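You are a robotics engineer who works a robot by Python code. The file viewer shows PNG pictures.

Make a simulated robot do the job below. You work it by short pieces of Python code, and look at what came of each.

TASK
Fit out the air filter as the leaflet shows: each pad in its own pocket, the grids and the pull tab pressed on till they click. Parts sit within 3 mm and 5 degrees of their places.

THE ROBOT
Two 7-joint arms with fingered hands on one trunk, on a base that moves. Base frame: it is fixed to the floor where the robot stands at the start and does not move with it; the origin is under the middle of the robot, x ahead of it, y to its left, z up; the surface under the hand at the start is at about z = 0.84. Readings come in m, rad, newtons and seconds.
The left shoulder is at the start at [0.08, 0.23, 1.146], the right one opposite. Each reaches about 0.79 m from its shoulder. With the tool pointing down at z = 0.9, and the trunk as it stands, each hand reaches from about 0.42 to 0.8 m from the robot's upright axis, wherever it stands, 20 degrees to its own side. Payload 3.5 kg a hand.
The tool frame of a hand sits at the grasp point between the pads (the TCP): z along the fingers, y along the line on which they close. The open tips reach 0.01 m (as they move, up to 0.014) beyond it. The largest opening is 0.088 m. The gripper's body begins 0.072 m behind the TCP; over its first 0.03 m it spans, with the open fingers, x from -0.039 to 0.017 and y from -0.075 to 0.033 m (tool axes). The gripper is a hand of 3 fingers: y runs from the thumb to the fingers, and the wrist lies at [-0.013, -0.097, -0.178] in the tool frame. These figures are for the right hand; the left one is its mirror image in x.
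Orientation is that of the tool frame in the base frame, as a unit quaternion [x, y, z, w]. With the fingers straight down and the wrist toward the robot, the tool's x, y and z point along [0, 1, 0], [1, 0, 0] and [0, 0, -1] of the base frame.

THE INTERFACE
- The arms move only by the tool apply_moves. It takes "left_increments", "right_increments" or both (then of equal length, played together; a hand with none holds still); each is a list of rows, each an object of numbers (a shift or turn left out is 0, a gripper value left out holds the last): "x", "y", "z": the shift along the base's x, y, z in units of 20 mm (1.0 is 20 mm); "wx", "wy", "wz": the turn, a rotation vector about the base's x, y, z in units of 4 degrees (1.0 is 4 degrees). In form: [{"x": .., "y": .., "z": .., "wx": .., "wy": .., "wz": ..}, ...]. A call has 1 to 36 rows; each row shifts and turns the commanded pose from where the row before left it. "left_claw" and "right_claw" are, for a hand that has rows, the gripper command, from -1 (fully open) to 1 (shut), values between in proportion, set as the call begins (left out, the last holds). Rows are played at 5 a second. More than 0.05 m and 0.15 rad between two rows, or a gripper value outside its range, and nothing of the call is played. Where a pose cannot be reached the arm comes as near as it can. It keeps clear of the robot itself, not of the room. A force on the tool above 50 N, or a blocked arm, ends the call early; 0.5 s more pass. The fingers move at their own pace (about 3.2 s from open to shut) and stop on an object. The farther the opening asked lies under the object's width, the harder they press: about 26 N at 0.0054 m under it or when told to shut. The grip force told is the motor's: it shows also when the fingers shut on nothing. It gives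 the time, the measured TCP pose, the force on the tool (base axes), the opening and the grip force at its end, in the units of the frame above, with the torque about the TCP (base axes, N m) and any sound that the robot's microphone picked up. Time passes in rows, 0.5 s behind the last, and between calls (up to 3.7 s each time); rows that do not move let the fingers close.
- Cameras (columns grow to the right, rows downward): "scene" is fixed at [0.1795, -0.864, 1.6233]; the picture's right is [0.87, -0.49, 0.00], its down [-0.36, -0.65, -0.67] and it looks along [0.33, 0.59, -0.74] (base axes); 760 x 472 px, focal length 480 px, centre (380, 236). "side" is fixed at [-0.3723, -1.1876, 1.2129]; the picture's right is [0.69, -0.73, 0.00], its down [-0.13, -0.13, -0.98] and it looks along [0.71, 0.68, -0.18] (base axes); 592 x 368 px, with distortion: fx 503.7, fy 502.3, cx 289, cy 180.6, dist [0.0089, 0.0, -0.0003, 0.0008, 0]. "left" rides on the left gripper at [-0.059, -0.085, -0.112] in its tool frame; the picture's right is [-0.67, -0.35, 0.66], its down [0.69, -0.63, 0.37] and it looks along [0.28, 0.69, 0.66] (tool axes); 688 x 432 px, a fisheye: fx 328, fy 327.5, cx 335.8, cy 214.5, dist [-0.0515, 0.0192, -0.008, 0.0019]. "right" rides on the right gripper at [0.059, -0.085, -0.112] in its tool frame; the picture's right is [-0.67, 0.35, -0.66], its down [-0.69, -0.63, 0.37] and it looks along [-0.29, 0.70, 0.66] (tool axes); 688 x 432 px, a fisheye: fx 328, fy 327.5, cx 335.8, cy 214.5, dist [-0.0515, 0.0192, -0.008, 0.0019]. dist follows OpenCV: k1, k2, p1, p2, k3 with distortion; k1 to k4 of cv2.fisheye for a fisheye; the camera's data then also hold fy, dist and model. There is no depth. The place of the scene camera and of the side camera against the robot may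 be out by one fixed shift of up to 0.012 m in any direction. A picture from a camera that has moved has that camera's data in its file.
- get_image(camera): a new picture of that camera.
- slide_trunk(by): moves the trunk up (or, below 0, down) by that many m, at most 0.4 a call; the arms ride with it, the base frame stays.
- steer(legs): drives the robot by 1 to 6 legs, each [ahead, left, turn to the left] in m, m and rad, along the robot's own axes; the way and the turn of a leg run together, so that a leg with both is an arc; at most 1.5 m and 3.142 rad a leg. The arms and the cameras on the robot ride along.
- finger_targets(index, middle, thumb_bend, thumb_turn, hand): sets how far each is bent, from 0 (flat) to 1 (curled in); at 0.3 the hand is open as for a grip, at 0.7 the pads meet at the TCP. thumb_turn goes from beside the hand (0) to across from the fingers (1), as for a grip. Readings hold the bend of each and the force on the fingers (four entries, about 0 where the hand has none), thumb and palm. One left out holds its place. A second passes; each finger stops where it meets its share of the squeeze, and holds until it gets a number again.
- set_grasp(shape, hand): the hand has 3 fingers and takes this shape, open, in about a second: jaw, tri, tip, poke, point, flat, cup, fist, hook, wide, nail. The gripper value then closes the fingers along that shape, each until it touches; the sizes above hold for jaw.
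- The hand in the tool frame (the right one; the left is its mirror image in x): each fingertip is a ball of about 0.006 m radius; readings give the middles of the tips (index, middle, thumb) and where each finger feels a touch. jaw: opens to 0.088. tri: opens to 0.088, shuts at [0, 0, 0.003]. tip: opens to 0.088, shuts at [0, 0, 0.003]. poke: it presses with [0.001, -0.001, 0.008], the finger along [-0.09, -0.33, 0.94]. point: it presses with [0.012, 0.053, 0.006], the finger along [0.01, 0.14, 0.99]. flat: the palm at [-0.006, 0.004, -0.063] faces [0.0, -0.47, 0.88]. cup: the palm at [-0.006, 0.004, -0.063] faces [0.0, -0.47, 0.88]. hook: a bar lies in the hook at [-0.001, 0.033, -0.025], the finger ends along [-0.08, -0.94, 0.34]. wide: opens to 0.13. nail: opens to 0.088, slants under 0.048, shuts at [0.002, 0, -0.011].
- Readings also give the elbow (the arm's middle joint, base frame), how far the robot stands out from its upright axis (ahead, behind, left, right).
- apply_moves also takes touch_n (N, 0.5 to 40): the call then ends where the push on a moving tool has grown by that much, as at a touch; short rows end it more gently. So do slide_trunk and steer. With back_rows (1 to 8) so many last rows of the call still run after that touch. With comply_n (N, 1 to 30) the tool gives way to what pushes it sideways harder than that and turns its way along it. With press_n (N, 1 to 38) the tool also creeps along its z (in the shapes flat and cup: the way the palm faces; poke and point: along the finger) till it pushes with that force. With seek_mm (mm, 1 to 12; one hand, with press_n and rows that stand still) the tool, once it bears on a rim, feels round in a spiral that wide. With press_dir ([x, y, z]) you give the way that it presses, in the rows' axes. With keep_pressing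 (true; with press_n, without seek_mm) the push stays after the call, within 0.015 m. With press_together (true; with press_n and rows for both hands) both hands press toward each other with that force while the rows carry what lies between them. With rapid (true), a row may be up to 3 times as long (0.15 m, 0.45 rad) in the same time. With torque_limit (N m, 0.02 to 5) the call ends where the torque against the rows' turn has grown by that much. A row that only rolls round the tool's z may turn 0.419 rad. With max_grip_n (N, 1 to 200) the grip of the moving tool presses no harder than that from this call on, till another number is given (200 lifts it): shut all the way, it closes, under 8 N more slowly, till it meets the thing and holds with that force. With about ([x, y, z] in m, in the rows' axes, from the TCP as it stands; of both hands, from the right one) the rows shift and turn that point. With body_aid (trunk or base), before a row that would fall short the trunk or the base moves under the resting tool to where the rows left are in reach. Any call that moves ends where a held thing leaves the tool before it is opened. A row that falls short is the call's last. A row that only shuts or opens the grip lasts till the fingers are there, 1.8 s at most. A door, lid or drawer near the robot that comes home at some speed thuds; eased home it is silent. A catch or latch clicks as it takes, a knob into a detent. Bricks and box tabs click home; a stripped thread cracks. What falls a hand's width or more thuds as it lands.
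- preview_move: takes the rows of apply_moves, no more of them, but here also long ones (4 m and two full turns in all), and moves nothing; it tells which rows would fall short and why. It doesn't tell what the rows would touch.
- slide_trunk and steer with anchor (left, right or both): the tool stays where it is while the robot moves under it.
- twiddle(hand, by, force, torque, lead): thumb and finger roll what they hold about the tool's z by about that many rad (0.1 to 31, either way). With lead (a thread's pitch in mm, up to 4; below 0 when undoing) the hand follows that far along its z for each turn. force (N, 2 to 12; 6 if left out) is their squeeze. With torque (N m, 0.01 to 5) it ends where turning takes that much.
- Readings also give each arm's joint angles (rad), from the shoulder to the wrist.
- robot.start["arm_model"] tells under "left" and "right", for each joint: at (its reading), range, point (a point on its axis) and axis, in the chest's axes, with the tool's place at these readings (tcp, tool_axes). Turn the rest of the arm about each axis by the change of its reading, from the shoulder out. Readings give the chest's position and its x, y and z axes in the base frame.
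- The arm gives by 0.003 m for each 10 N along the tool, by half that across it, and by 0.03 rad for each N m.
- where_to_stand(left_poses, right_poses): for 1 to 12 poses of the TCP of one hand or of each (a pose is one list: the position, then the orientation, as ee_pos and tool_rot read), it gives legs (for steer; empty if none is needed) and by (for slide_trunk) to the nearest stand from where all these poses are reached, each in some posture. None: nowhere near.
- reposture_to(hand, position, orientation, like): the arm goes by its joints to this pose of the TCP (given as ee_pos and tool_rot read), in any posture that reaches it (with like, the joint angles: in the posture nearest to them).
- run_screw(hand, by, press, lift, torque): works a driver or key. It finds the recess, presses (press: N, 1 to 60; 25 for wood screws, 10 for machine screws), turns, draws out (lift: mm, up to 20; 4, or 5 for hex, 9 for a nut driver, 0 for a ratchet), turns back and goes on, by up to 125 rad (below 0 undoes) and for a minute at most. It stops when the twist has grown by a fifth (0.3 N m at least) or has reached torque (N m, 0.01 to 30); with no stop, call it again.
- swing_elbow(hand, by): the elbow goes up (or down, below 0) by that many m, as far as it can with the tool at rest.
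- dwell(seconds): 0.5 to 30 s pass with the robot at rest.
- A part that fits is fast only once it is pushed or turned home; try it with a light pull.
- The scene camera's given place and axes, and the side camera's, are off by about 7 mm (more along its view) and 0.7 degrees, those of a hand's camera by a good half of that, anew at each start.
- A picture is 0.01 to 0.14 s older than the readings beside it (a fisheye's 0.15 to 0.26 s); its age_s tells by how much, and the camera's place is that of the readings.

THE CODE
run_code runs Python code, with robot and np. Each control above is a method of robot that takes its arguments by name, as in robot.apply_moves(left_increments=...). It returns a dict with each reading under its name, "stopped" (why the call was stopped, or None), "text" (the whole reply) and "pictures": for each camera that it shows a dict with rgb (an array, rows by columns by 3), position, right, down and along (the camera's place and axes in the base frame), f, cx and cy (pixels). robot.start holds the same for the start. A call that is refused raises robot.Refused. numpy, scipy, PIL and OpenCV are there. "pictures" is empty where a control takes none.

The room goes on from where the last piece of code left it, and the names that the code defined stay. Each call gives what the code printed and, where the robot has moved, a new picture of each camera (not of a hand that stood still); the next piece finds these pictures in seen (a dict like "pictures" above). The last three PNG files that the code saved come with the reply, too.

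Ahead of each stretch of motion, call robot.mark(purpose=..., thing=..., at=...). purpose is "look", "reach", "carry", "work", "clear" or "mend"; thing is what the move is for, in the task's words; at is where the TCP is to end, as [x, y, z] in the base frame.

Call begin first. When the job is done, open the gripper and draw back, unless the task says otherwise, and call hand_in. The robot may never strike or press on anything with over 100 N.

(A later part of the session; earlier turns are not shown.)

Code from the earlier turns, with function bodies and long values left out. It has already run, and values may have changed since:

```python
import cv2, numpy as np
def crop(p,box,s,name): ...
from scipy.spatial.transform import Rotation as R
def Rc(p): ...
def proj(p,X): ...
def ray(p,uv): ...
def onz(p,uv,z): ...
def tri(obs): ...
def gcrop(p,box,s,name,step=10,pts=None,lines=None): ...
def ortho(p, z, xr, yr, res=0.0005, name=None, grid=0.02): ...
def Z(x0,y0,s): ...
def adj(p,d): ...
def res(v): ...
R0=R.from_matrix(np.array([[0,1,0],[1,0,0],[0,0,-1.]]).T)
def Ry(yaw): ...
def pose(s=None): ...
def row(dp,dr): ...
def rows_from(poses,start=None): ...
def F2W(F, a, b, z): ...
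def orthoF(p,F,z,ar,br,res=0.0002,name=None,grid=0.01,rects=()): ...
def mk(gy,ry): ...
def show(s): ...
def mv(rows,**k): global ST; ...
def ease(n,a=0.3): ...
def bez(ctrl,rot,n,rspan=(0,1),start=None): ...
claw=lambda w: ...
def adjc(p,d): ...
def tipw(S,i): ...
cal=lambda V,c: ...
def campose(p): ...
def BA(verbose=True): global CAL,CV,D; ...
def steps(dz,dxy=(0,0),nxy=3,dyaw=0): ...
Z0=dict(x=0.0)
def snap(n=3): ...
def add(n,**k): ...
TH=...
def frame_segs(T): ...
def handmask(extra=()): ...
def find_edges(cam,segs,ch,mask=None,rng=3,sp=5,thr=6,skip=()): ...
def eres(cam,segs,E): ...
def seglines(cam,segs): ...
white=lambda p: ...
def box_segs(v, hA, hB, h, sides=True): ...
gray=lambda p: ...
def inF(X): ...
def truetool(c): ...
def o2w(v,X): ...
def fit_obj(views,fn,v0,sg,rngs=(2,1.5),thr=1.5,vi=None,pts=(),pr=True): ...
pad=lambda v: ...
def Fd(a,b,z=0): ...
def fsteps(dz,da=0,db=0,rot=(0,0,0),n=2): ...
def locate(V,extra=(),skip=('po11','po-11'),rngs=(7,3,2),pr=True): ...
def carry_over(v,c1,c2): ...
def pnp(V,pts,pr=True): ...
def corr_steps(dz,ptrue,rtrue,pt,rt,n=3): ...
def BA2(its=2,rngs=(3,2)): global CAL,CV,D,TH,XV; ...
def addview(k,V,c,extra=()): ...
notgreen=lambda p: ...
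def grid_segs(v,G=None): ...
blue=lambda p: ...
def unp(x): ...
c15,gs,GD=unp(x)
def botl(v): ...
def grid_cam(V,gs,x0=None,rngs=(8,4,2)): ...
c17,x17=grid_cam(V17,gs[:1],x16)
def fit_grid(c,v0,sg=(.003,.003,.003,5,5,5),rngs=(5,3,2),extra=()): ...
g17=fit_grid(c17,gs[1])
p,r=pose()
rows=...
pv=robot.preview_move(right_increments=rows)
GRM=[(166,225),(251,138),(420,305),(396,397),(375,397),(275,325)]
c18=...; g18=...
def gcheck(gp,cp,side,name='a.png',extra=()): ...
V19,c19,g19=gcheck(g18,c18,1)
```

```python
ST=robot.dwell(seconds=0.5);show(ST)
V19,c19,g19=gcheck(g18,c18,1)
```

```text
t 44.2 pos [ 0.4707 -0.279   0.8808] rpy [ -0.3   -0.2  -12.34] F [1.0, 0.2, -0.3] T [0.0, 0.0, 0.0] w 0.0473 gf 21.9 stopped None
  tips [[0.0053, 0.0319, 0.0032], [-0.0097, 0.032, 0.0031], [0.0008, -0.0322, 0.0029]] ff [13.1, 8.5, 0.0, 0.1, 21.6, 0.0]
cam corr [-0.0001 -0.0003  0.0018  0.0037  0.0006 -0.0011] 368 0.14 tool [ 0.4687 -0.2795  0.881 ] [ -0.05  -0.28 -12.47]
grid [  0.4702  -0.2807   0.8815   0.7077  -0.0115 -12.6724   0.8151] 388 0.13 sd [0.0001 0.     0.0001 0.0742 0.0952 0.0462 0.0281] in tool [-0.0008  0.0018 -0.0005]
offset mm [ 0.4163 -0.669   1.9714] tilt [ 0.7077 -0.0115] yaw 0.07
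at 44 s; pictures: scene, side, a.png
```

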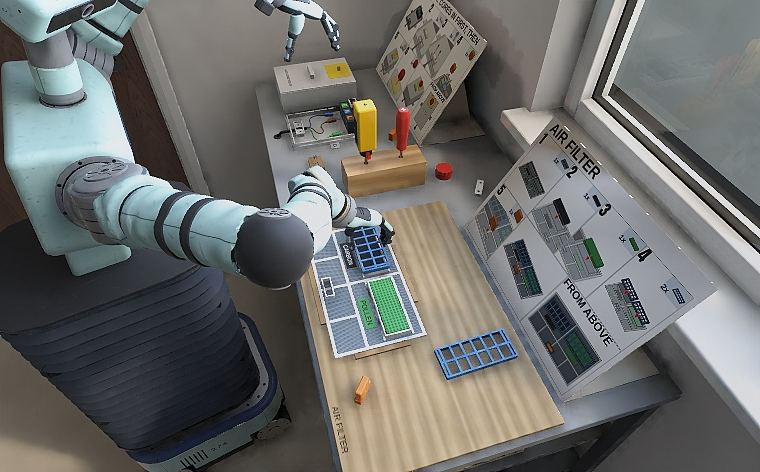

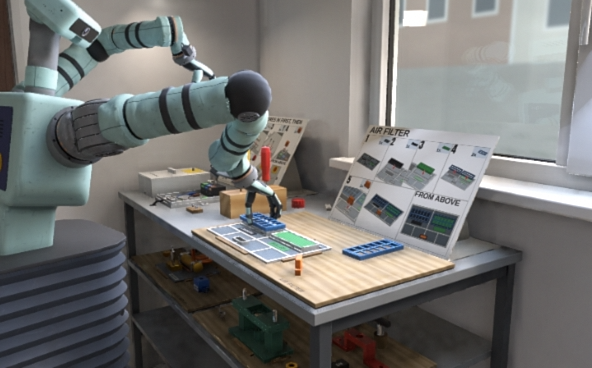

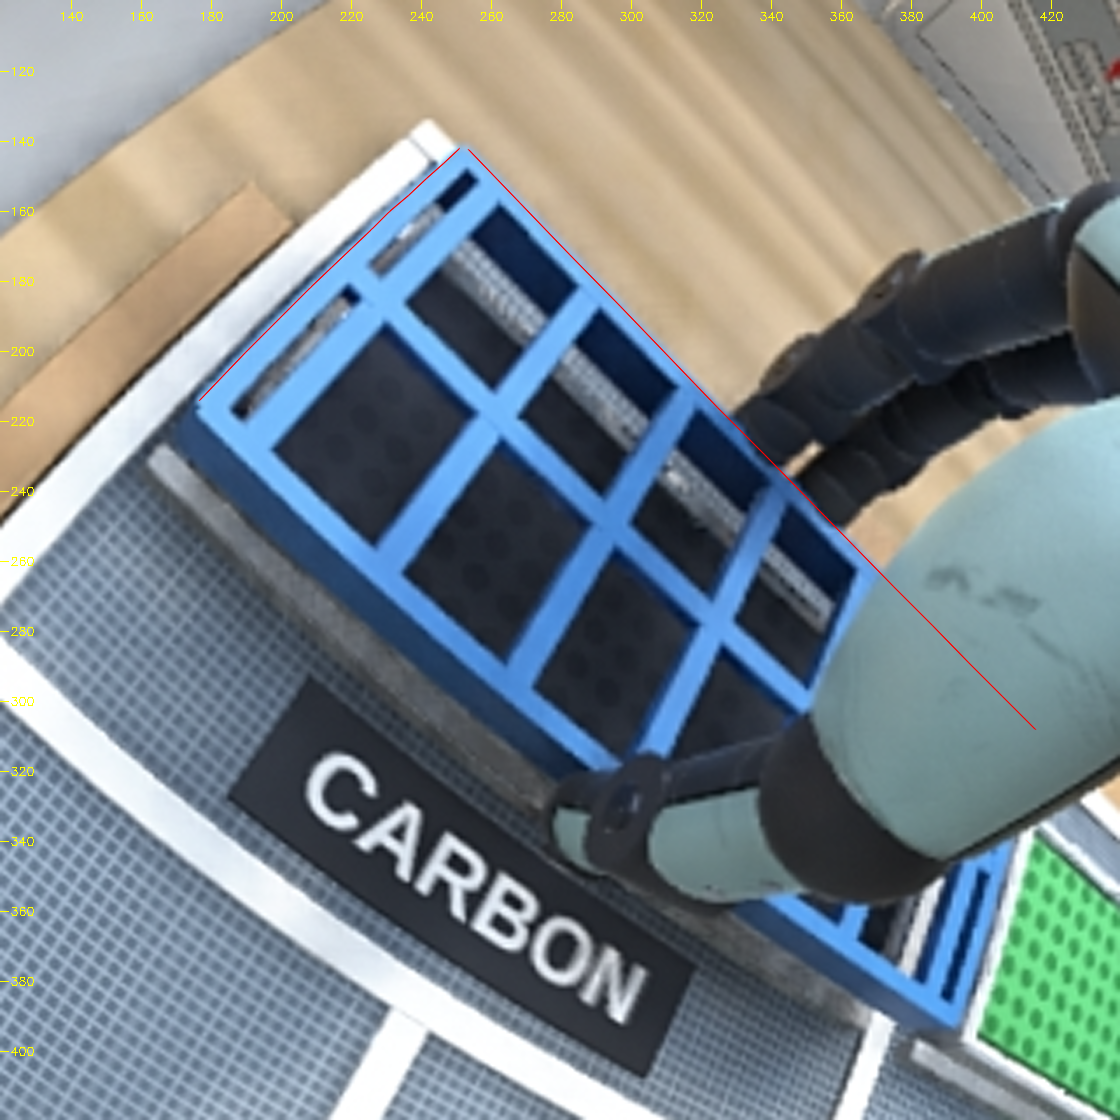

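```python
s=mv(fsteps([-0.5,-1,-1,-1,-1,-1,-1,-1,-1,-1,-1],-0.3,0.6,(-0.4,0,0),n=1)+[Z0]*2,touch_n=6)
V20,c20,g20=gcheck(g19,c19,1)
```

```text
t 47.0 pos [ 0.4706 -0.2782  0.8697] rpy [ -1.13  -0.12 -12.5 ] F [-0.5, 1.2, 2.5] T [0.01, 0.05, -0.05] w 0.0467 gf 21.7 stopped None
  tips [[0.0053, 0.0319, 0.0032], [-0.0097, 0.032, 0.0031], [-0.0016, -0.0314, 0.0019]] ff [12.9, 8.6, 0.1, 0.1, 21.9, 0.1]
  > right joints allow a turn about the tool's z of: [0.698, -0.698]
  > heard: snap
cam corr [-0.0004 -0.0003  0.0015  0.0035  0.0007 -0.0049] 376 0.13 tool [ 0.4694 -0.2789  0.8717] [ -0.95  -0.31 -12.74]
grid [  0.4705  -0.2802   0.873   -0.1942   0.2978 -12.2556   0.7956] 363 0.1 sd [0.0001 0.     0.0001 0.0617 0.0994 0.0403 0.0304] in tool [-0.001   0.0013 -0.0013]
offset mm [ 0.5177 -0.1009 -6.6233] tilt [-0.1942  0.2978] yaw 0.48
at 47 s; pictures: scene, right, side, a.png
```

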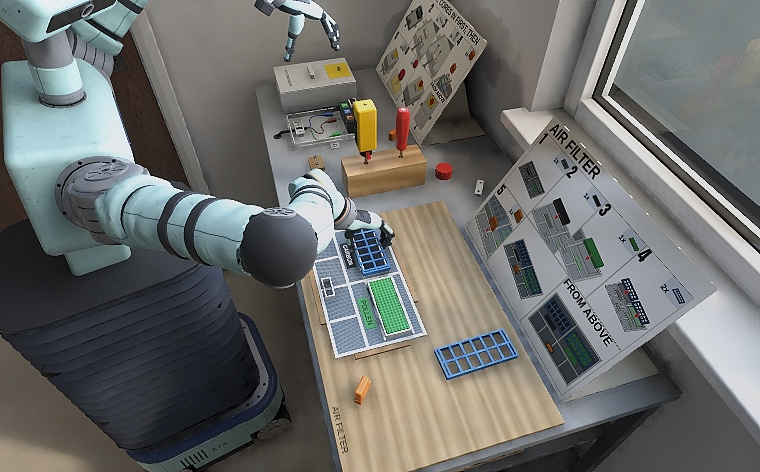

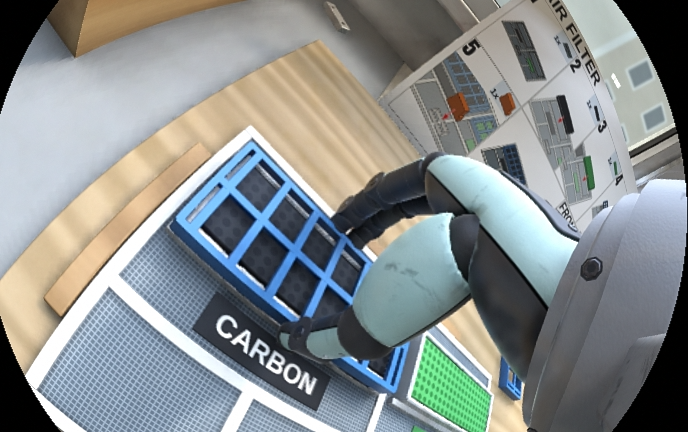

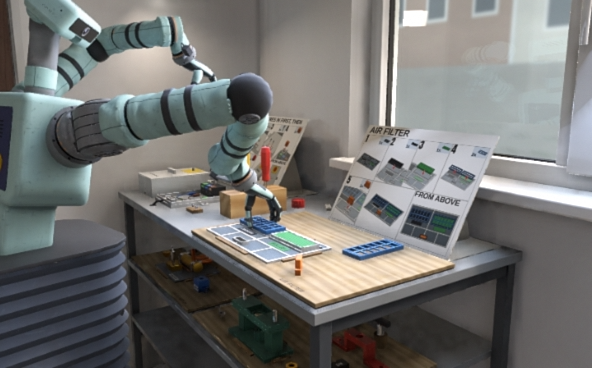

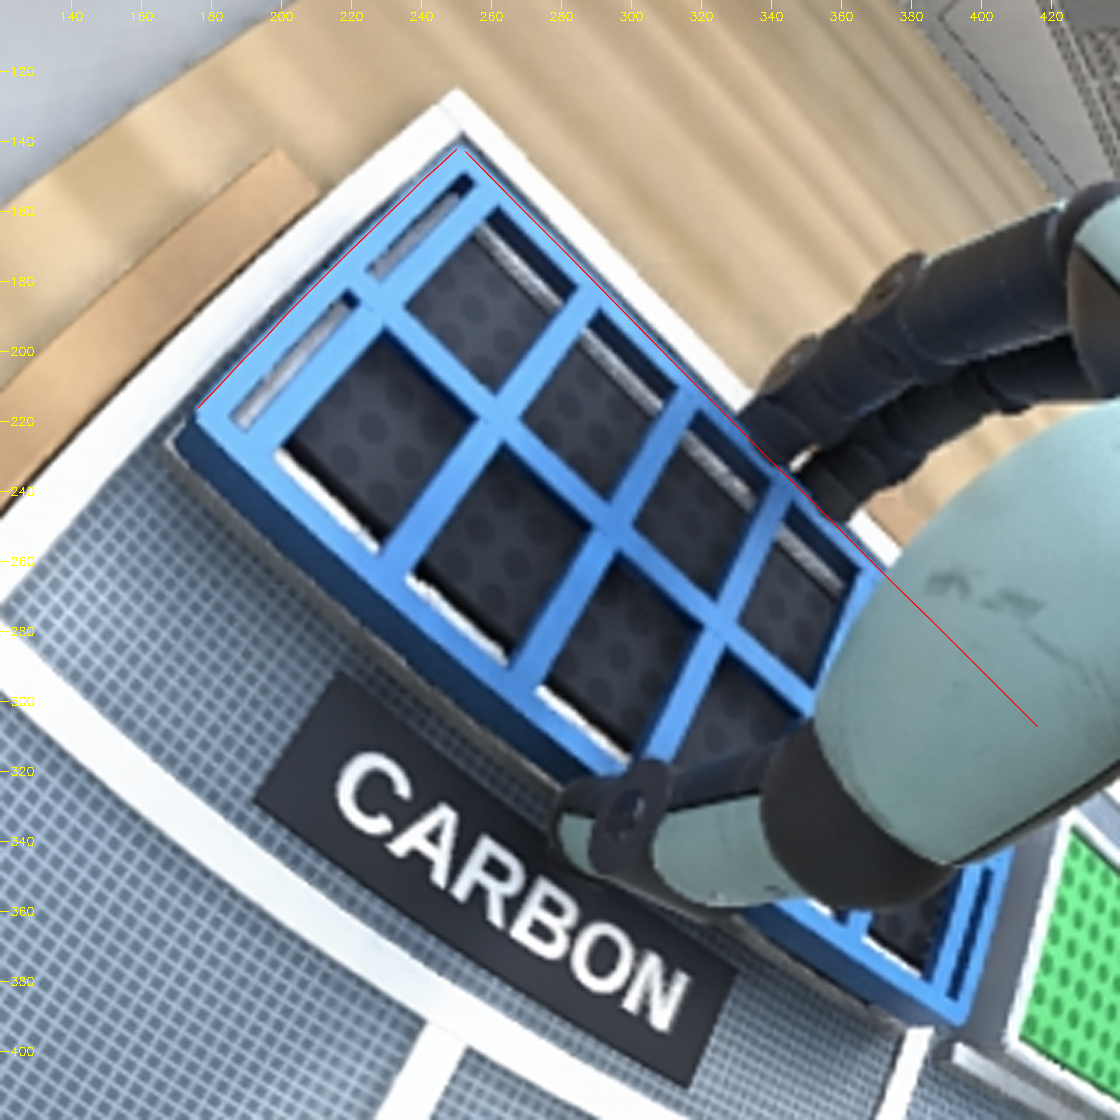

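```python
robot.mark(purpose='work',thing='first grid',at=[0.4706,-0.2782,0.869])
s=mv(fsteps([-1,-1,-1,-1])+[Z0]*2,touch_n=10)
V21,c21,g21=gcheck(g20,c20,1)
```

```text
t 48.4 pos [ 0.4719 -0.2783  0.8686] rpy [ -1.18  -0.37 -12.5 ] F [1.0, -1.7, 9.7] T [0.0, 0.06, -0.01] w 0.0467 gf 22.1 stopped None
  tips [[0.0031, 0.0309, 0.0025], [-0.0097, 0.032, 0.0031], [-0.0016, -0.0314, 0.0019]] ff [13.8, 8.7, 0.1, 0.0, 21.2, 0.0]
  > right joints allow a turn about the tool's z of: [0.698, -0.698]
cam corr [ 0.0013 -0.0006  0.0008  0.0035 -0.0006 -0.0062] 374 0.15 tool [ 0.4693 -0.2788  0.8709] [ -0.99  -0.46 -12.66]
grid [  0.4705  -0.2802   0.8729  -0.2061   0.4189 -12.2711   0.7977] 364 0.09 sd [0.0001 0.     0.0001 0.0595 0.105  0.0397 0.0306] in tool [-0.0012  0.0014 -0.002 ]
offset mm [ 0.5088 -0.0989 -6.6769] tilt [-0.2061  0.4189] yaw 0.47
at 48 s; pictures: scene, side, a.png
```

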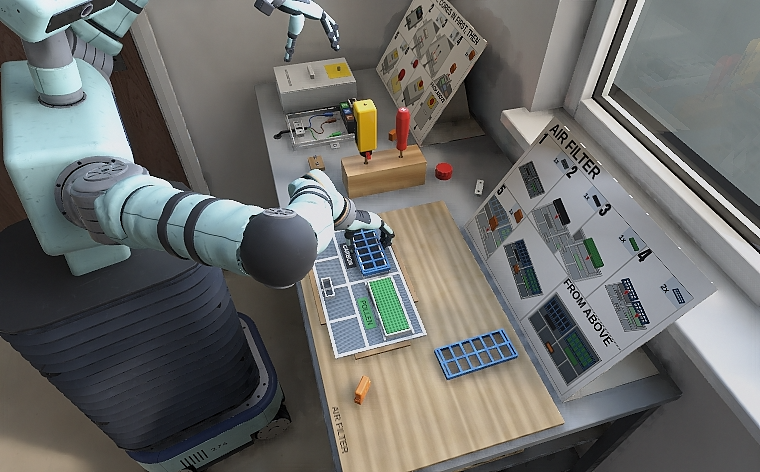

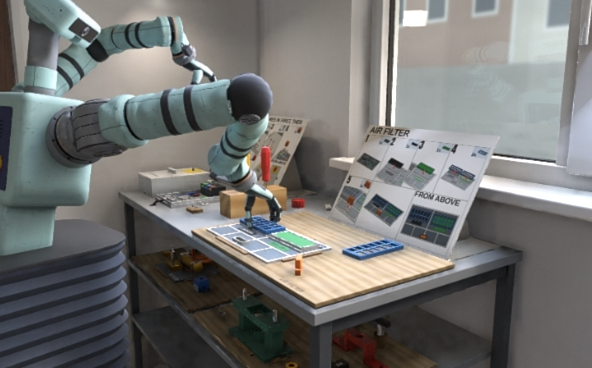

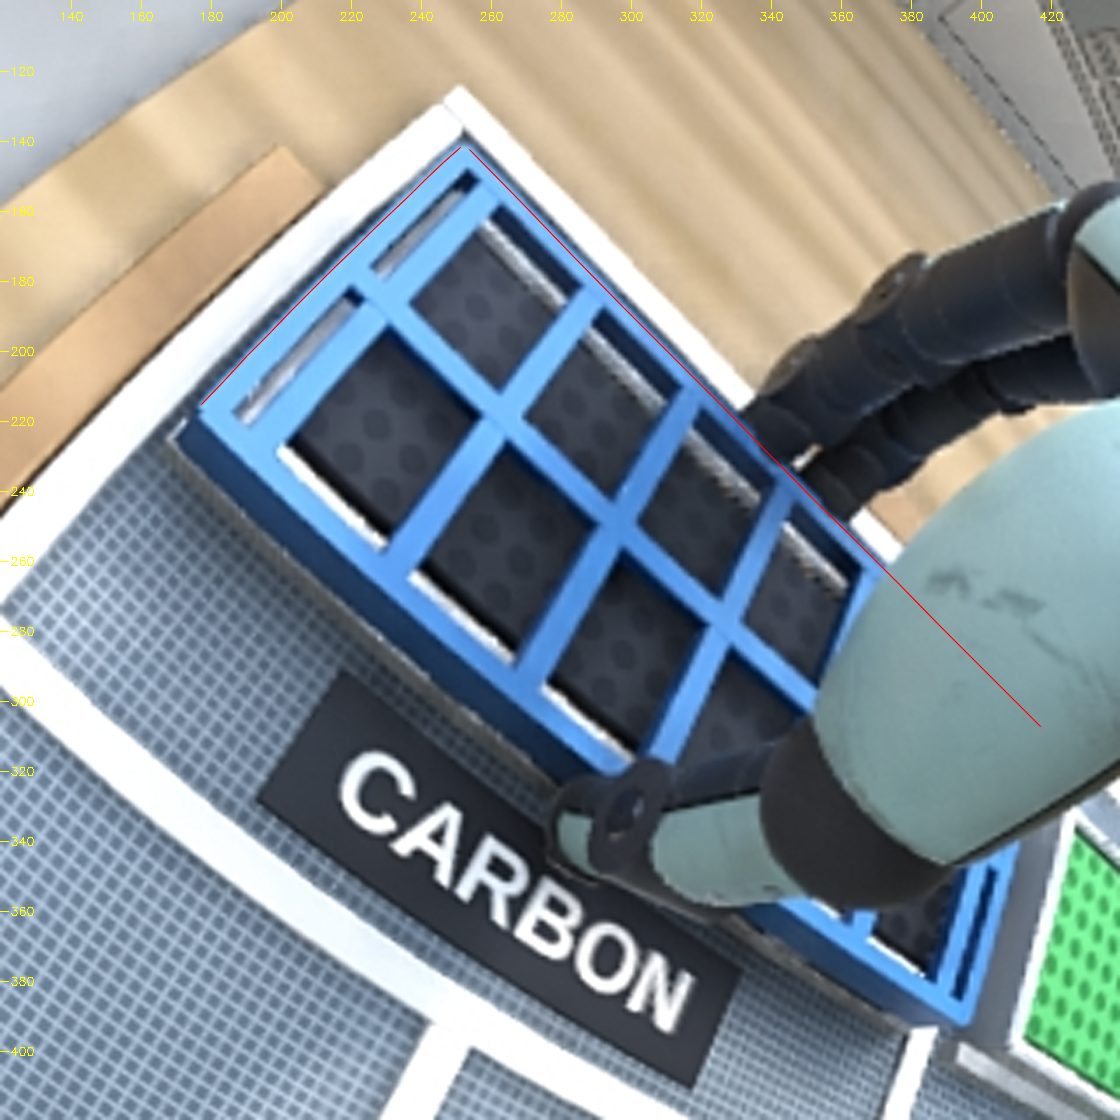

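```python
s=mv(fsteps([2.5,2.5,1.3,1.0])+[Z0]*3)
V22,c22,g22=gcheck(g21,c21,1)
d=np.abs(V22['side']['rgb'].astype(float)/V22['side']['rgb'].mean()-V21['side']['rgb']/V21['side']['rgb'].mean())
gcrop(np.clip(d*400,0,255).astype(np.uint8),(190,190,350,280),7,'b.png',0)
```

```text
t 49.9 pos [ 0.4707 -0.2783  0.8713] rpy [ -1.02  -0.35 -12.34] F [0.6, 0.1, -1.5] T [0.0, -0.01, 0.03] w 0.0468 gf 22.3 stopped None
  tips [[0.0048, 0.0316, 0.0035], [-0.0097, 0.032, 0.0031], [0.0, -0.0321, 0.0022]] ff [13.5, 8.2, 0.1, 0.1, 20.9, 0.0]
  > right joints allow a turn about the tool's z of: [0.698, -0.698]
cam corr [ 0.0021 -0.0007  0.0001  0.0018  0.0026 -0.0056] 378 0.13 tool [ 0.4693 -0.279   0.8721] [ -1.11  -0.17 -12.59]
grid [  0.4705  -0.2802   0.873   -0.1723   0.2752 -12.2584   0.7993] 366 0.1 sd [0.0001 0.     0.0001 0.0607 0.1    0.0398 0.0313] in tool [-0.001   0.0014 -0.0009]
offset mm [ 0.525  -0.1249 -6.6146] tilt [-0.1723  0.2752] yaw 0.48
at 50 s; pictures: scene, side, a.png, b.png
```

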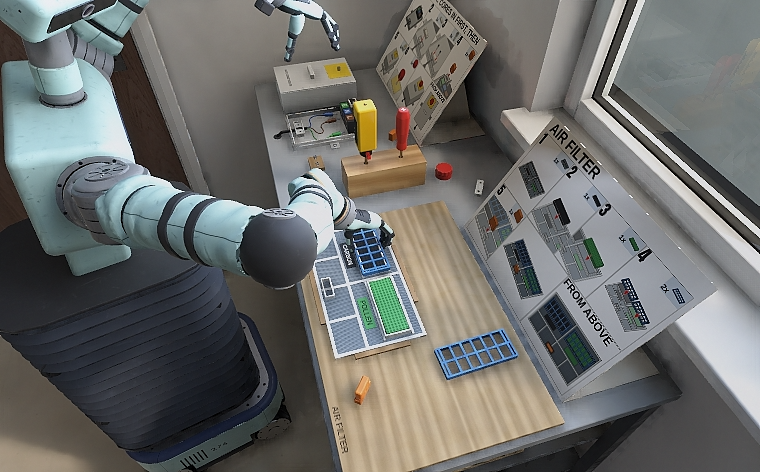

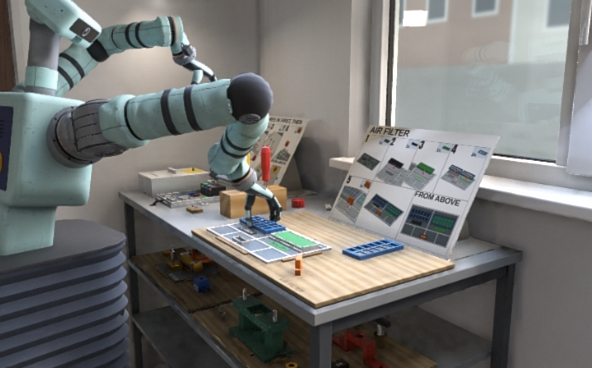

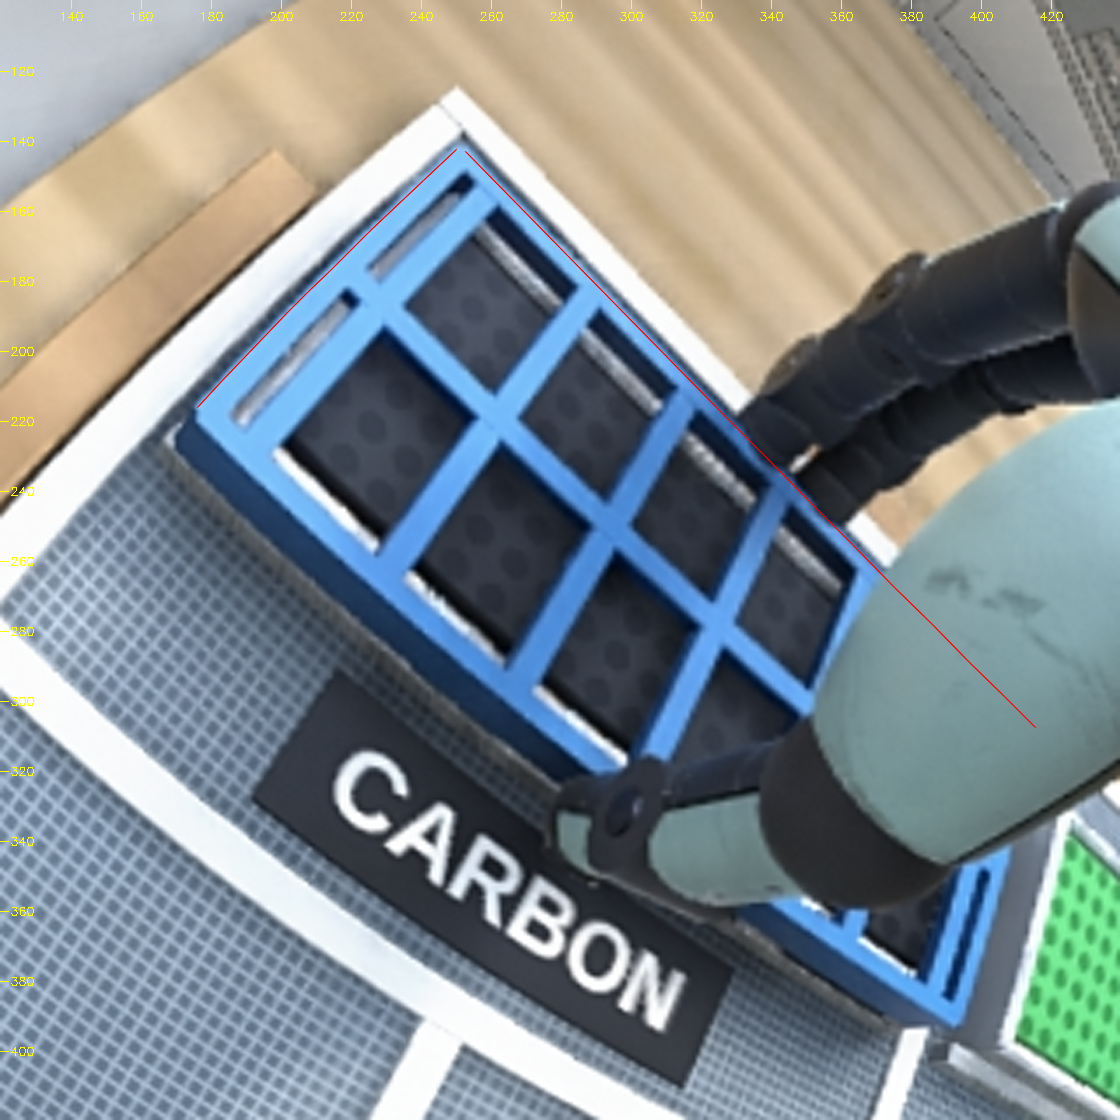

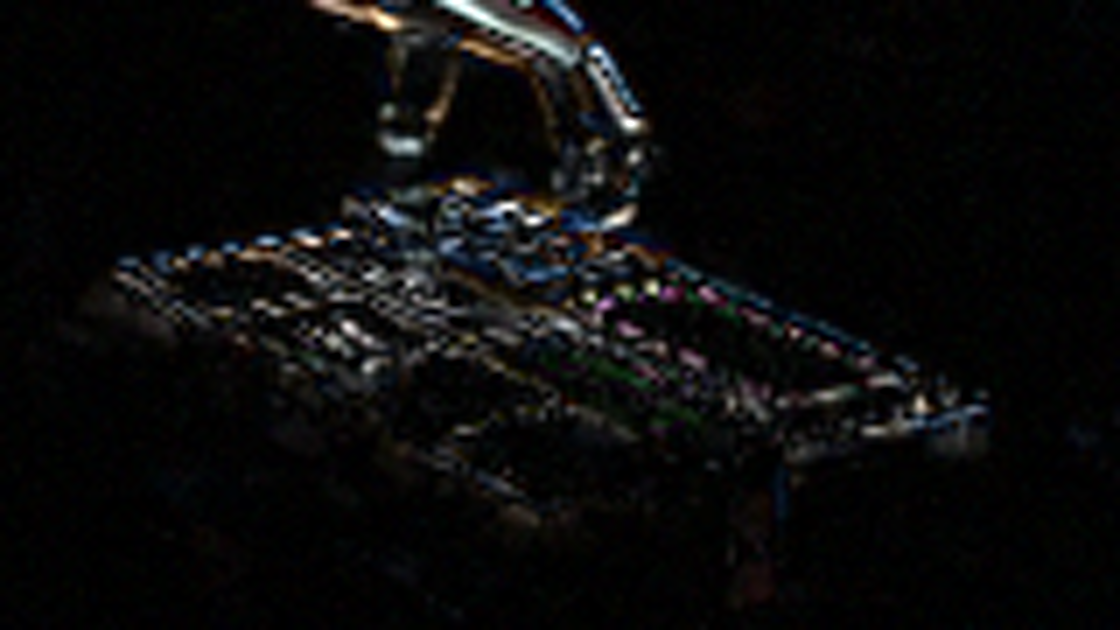

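```python
robot.mark(purpose='clear',thing='first grid',at=[0.4707,-0.2783,0.889])
s=mv(steps([-1.5,0,0,3,7,9]),right_claw=claw(0.068))
p,r=pose()
rows=bez([(p[0],p[1]-0.01,0.925),(0.5251,-0.583,0.93),(0.5251,-0.583,0.880)],Ry(-100.6),14)+[Z0]*2
pv=robot.preview_move(right_increments=rows);print(pv['text'])
if 'short' not in pv['text']:
    robot.mark(purpose='reach',thing='second grid',at=[0.5251,-0.583,0.863])
    s=mv(rows);print(s['right_joint angles'])
    V23=snap();c23,x23=grid_cam(V23,gs[:1],x17);p,r=truetool(c23);print(r.inv().apply(gs[0][:3]-p))
    gcrop(c23,(120,100,440,420),3.5,'a.png',20,lines=seglines(c23,grid_segs(gs[0])))
    sc=cal(V23,'scene');gcrop(sc,(295,205,445,365),7,'b.png',10,lines=seglines(sc,frame_segs(TH))[:2]+seglines(sc,grid_segs(g22))[:2])
```

```text
t 51.5 pos [ 0.4706 -0.278   0.8907] rpy [ -1.18  -0.37 -12.43] F [-0.4, 0.1, 0.6] T [-0.01, 0.02, 0.03] w 0.0673 gf 0.0 stopped None
  tips [[0.0049, 0.0398, 0.0025], [-0.0088, 0.04, 0.0025], [0.0002, -0.0423, 0.0015]] ff [0.1, 0.0, 0.0, 0.0, 0.1, 0.0]
  > right joints allow a turn about the tool's z of: [0.698, -0.698]
every row is in reach
right fingertips at the last pose, as now bent (base frame): [[0.522, -0.623, 0.876], [0.508, -0.621, 0.875], [0.532, -0.543, 0.877]]
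t 54.8 pos [ 0.5249 -0.5844  0.8785] rpy [   0.21    0.25 -100.55] F [0.5, 0.3, 0.2] T [0.0, 0.02, -0.01] w 0.0672 gf 0.0 stopped None
  tips [[0.0049, 0.0398, 0.0025], [-0.0088, 0.04, 0.0025], [0.0002, -0.0423, 0.0015]] ff [0.0, 0.0, 0.0, 0.0, 0.0, 0.0]
  > right joints allow a turn about the tool's z of: [0.698, -1.222]
[1.651, 1.365, -1.95, 1.229, 1.836, -1.574, 2.512]
corr [ 0.0021  0.0049  0.0015 -0.0028 -0.0011 -0.0008  0.7698] 0.15 tool [ 0.5241 -0.5806  0.8807] [   0.3127    0.021  -100.5683]
[0.0007 0.0009 0.0165]
at 55 s; pictures: scene, right, side, a.png, b.png
```

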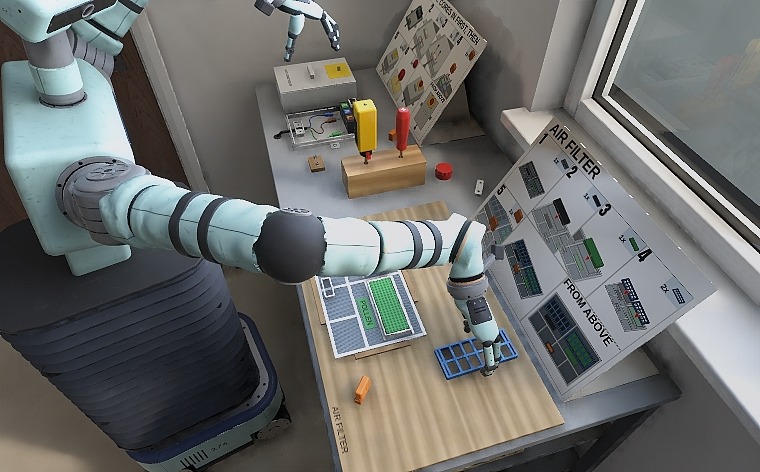

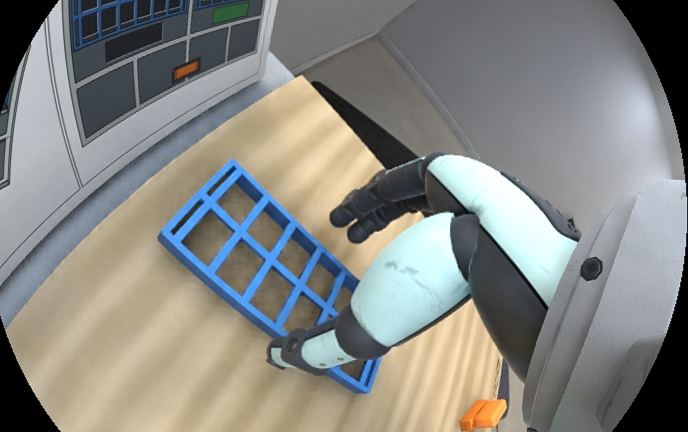

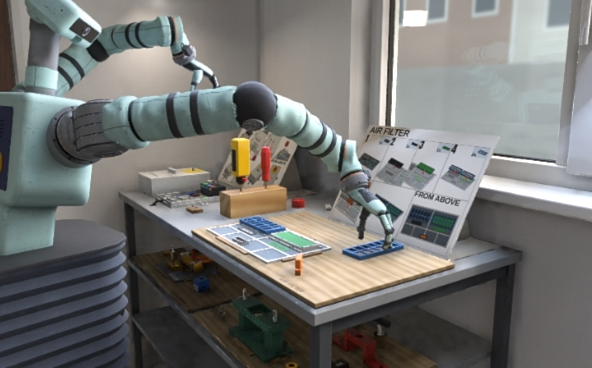

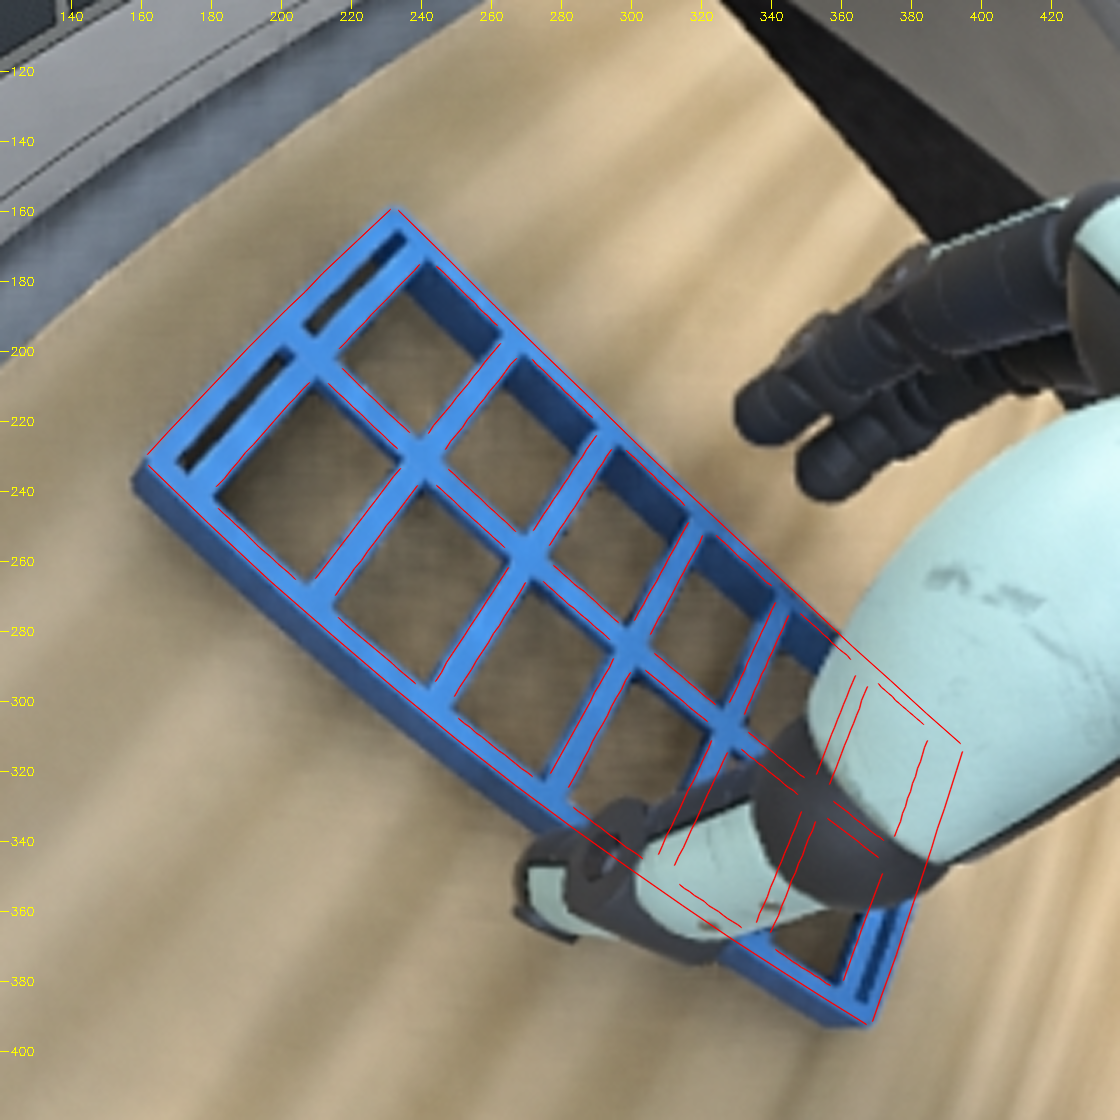

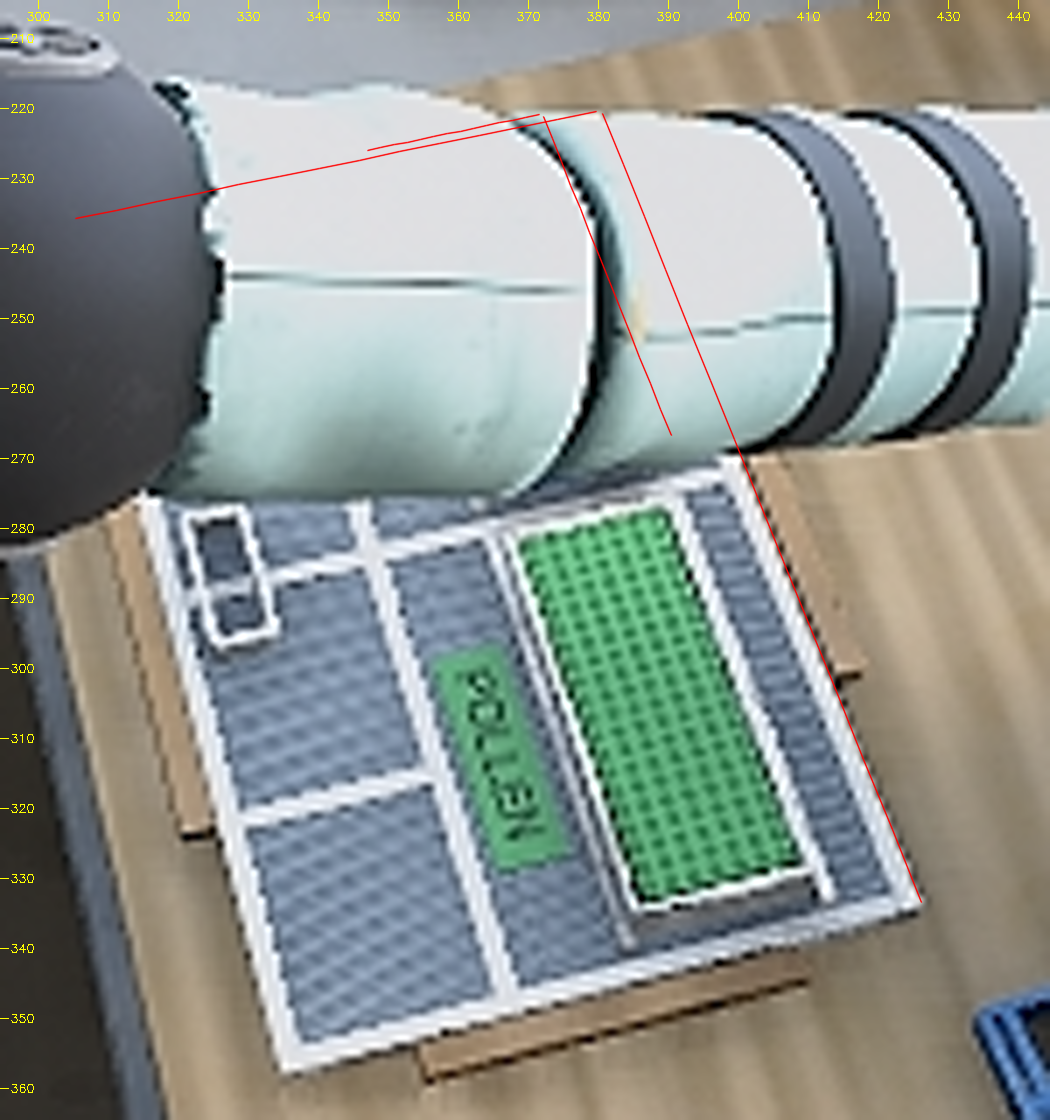

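```python
s=mv(corr_steps([4,4,4,3,1.5],p,r,(0.5248,-0.5806,0.8638),Ry(-100.5)),touch_n=3)
s=mv([Z0]*3,right_claw=1,max_grip_n=22)
V24=snap();c24=adj(cal(V24,'right'),x23);g24=fit_grid(c24,gs[0],rngs=(7,4,2))
gcrop(c24,(120,100,440,420),3.5,'a.png',20,lines=seglines(c24,grid_segs(g24)))
gcrop(c23,(445,385,525,432),14,'b.png',10)
```

```text
t 56.1 pos [ 0.5256 -0.5837  0.8622] rpy [   0.09    0.24 -100.55] F [-0.2, -0.3, -0.7] T [0.0, 0.01, -0.01] w 0.0672 gf 0.1 stopped None
  tips [[0.0049, 0.0398, 0.0025], [-0.0088, 0.04, 0.0025], [0.0002, -0.0423, 0.0015]] ff [0.0, 0.0, 0.0, 0.0, 0.0, 0.0]
  > right joints allow a turn about the tool's z of: [0.698, -1.222]
t 57.7 pos [ 0.5255 -0.5837  0.8622] rpy [   0.09    0.24 -100.55] F [0.1, -0.9, 0.1] T [0.03, -0.01, 0.01] w 0.0475 gf 22.4 stopped None
  tips [[0.0046, 0.0319, 0.0034], [-0.0086, 0.0329, 0.0035], [-0.0003, -0.0322, 0.0018]] ff [13.9, 7.6, 0.1, 0.1, 21.6, 0.0]
  > right joints allow a turn about the tool's z of: [0.698, -1.222]
grid [   0.5249   -0.582     0.8636   -0.5086    0.0807 -100.8119    0.809 ] 389 0.14 sd [0.     0.     0.0001 0.0808 0.1019 0.0445 0.0293] in tool [-0.0008  0.0023 -0.0003]
at 58 s; pictures: scene, right, side, a.png, b.png
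```

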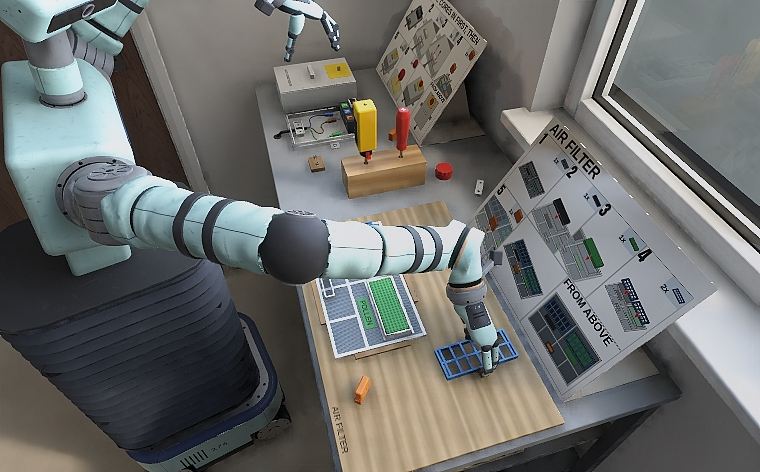

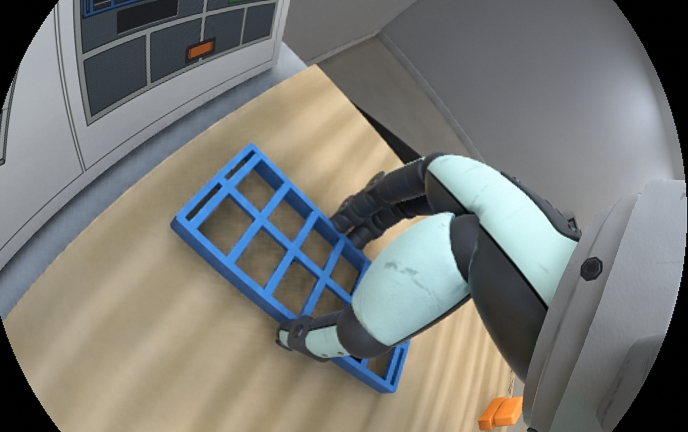

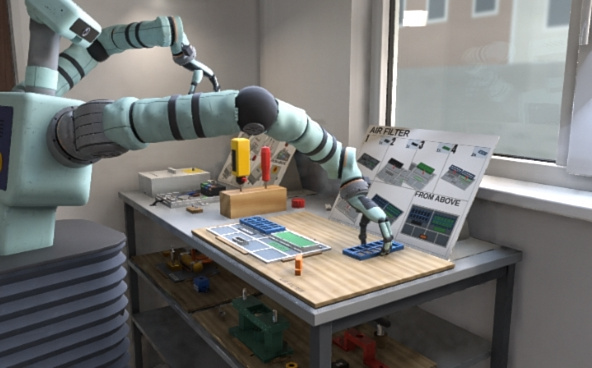

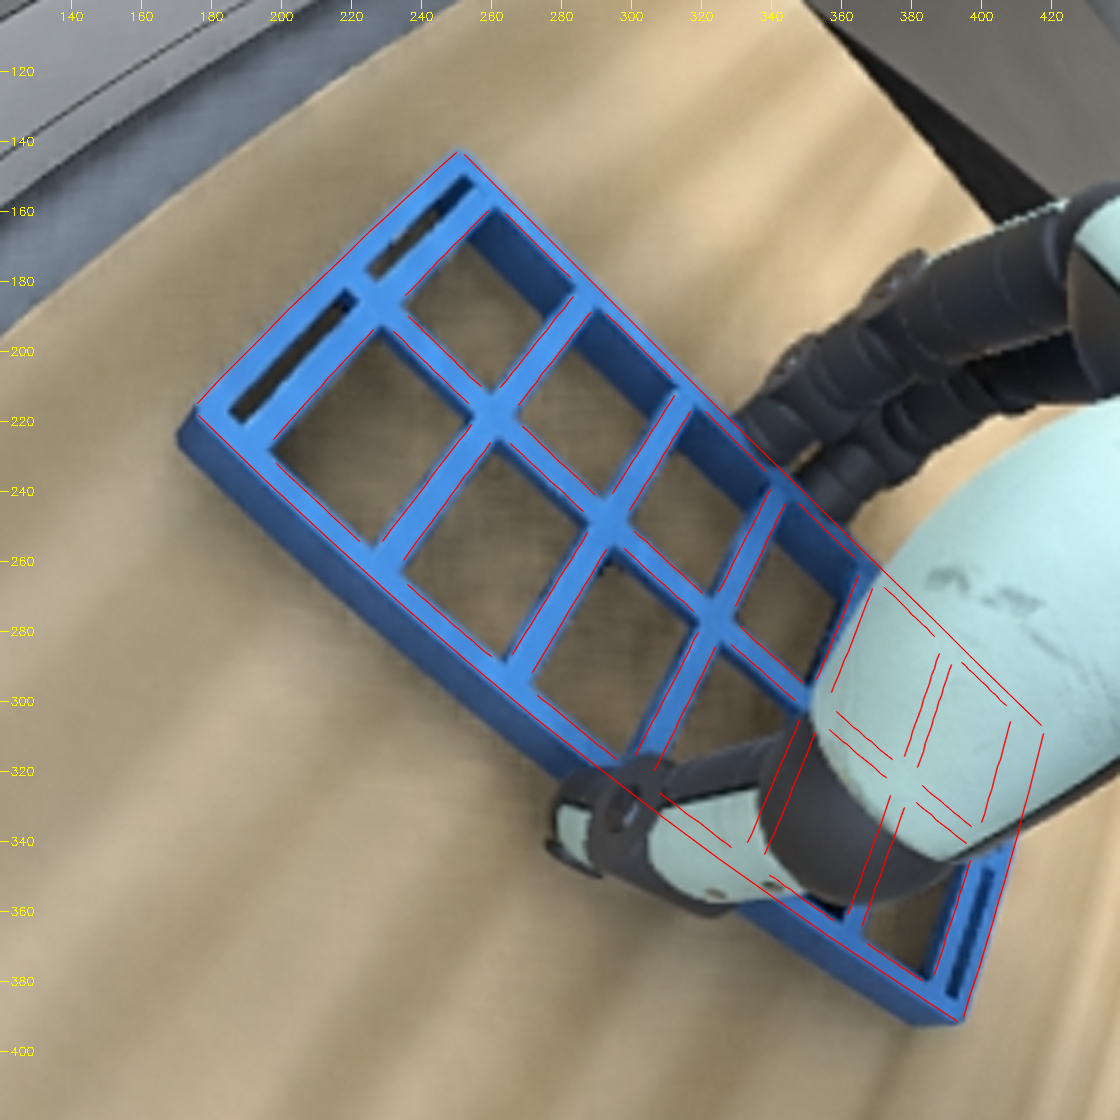

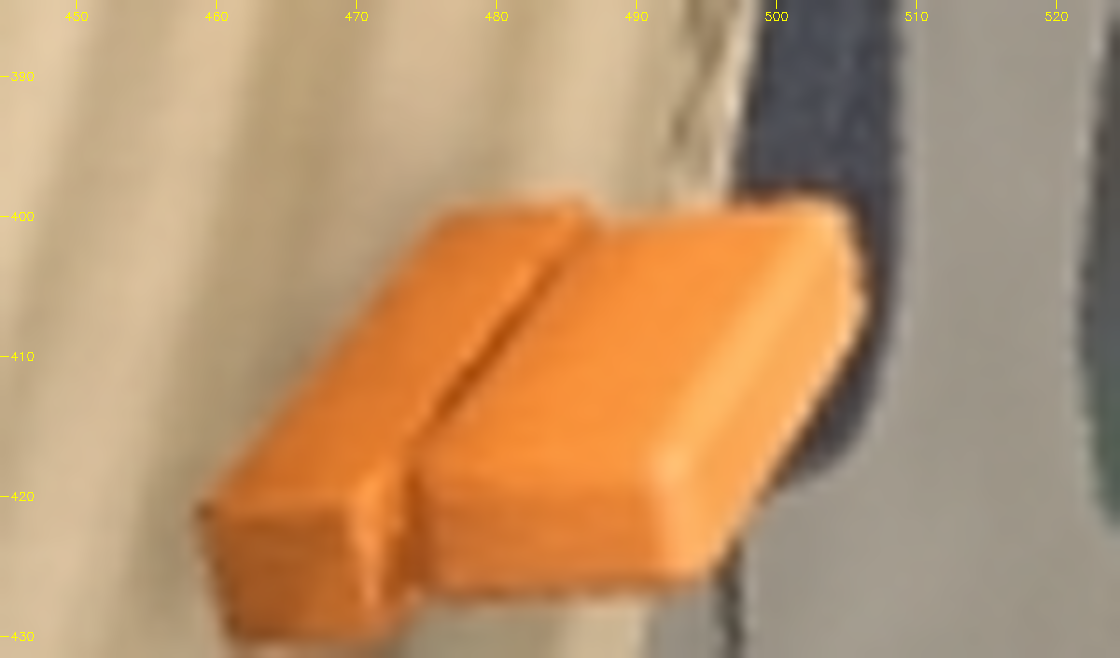

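```python
p,r=pose()
rt=R.from_euler('z',-12.45,degrees=True)*R.from_euler('x',-0.3,degrees=True)*R0
rows=bez([(p[0],p[1],0.925),(0.4385,-0.4232,0.925),(0.4385,-0.4232,0.8825)],rt,16,rspan=(0.10,0.93))+[Z0]*2
pv=robot.preview_move(right_increments=rows);print(pv['text'])
if 'short' not in pv['text']:
    robot.mark(purpose='carry',thing='second grid',at=[0.4385,-0.4232,0.870])
    s=mv(rows)
    V25,c25,g25=gcheck(g24,c24,-1)
    gcrop(c25,(0,0,440,432),2.8,'b.png',20,lines=seglines(c25,frame_segs(TH)))
```

```text
every row is in reach
right fingertips at the last pose, as now bent (base frame): [[0.471, -0.425, 0.879], [0.469, -0.439, 0.879], [0.407, -0.416, 0.88]]
t 61.4 pos [ 0.4386 -0.422   0.883 ] rpy [ -0.63  -0.23 -12.43] F [-0.6, -0.3, -0.9] T [-0.02, 0.01, 0.01] w 0.0466 gf 21.9 stopped None
  tips [[0.0046, 0.0319, 0.0034], [-0.0088, 0.0324, 0.0016], [-0.0002, -0.0324, 0.0036]] ff [13.8, 7.8, 0.0, 0.1, 21.5, 0.1]
  > right joints allow a turn about the tool's z of: [1.222, -0.175]
cam corr [ 0.0008 -0.0011 -0.0005  0.0015 -0.0032 -0.0029] 396 0.14 tool [ 0.4374 -0.4231  0.8837] [ -0.58  -0.51 -12.6 ]
grid [  0.4393  -0.4238   0.8839  -1.3065  -0.5002 -12.9404   0.8168] 388 0.11 sd [0.     0.     0.0001 0.069  0.0915 0.0424 0.0271] in tool [-0.0003  0.002  -0.0002]
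offset mm [1.7532 0.3188 4.3128] tilt [-1.3065 -0.5002] yaw -0.2
at 61 s; pictures: scene, right, side, a.png, b.png
```

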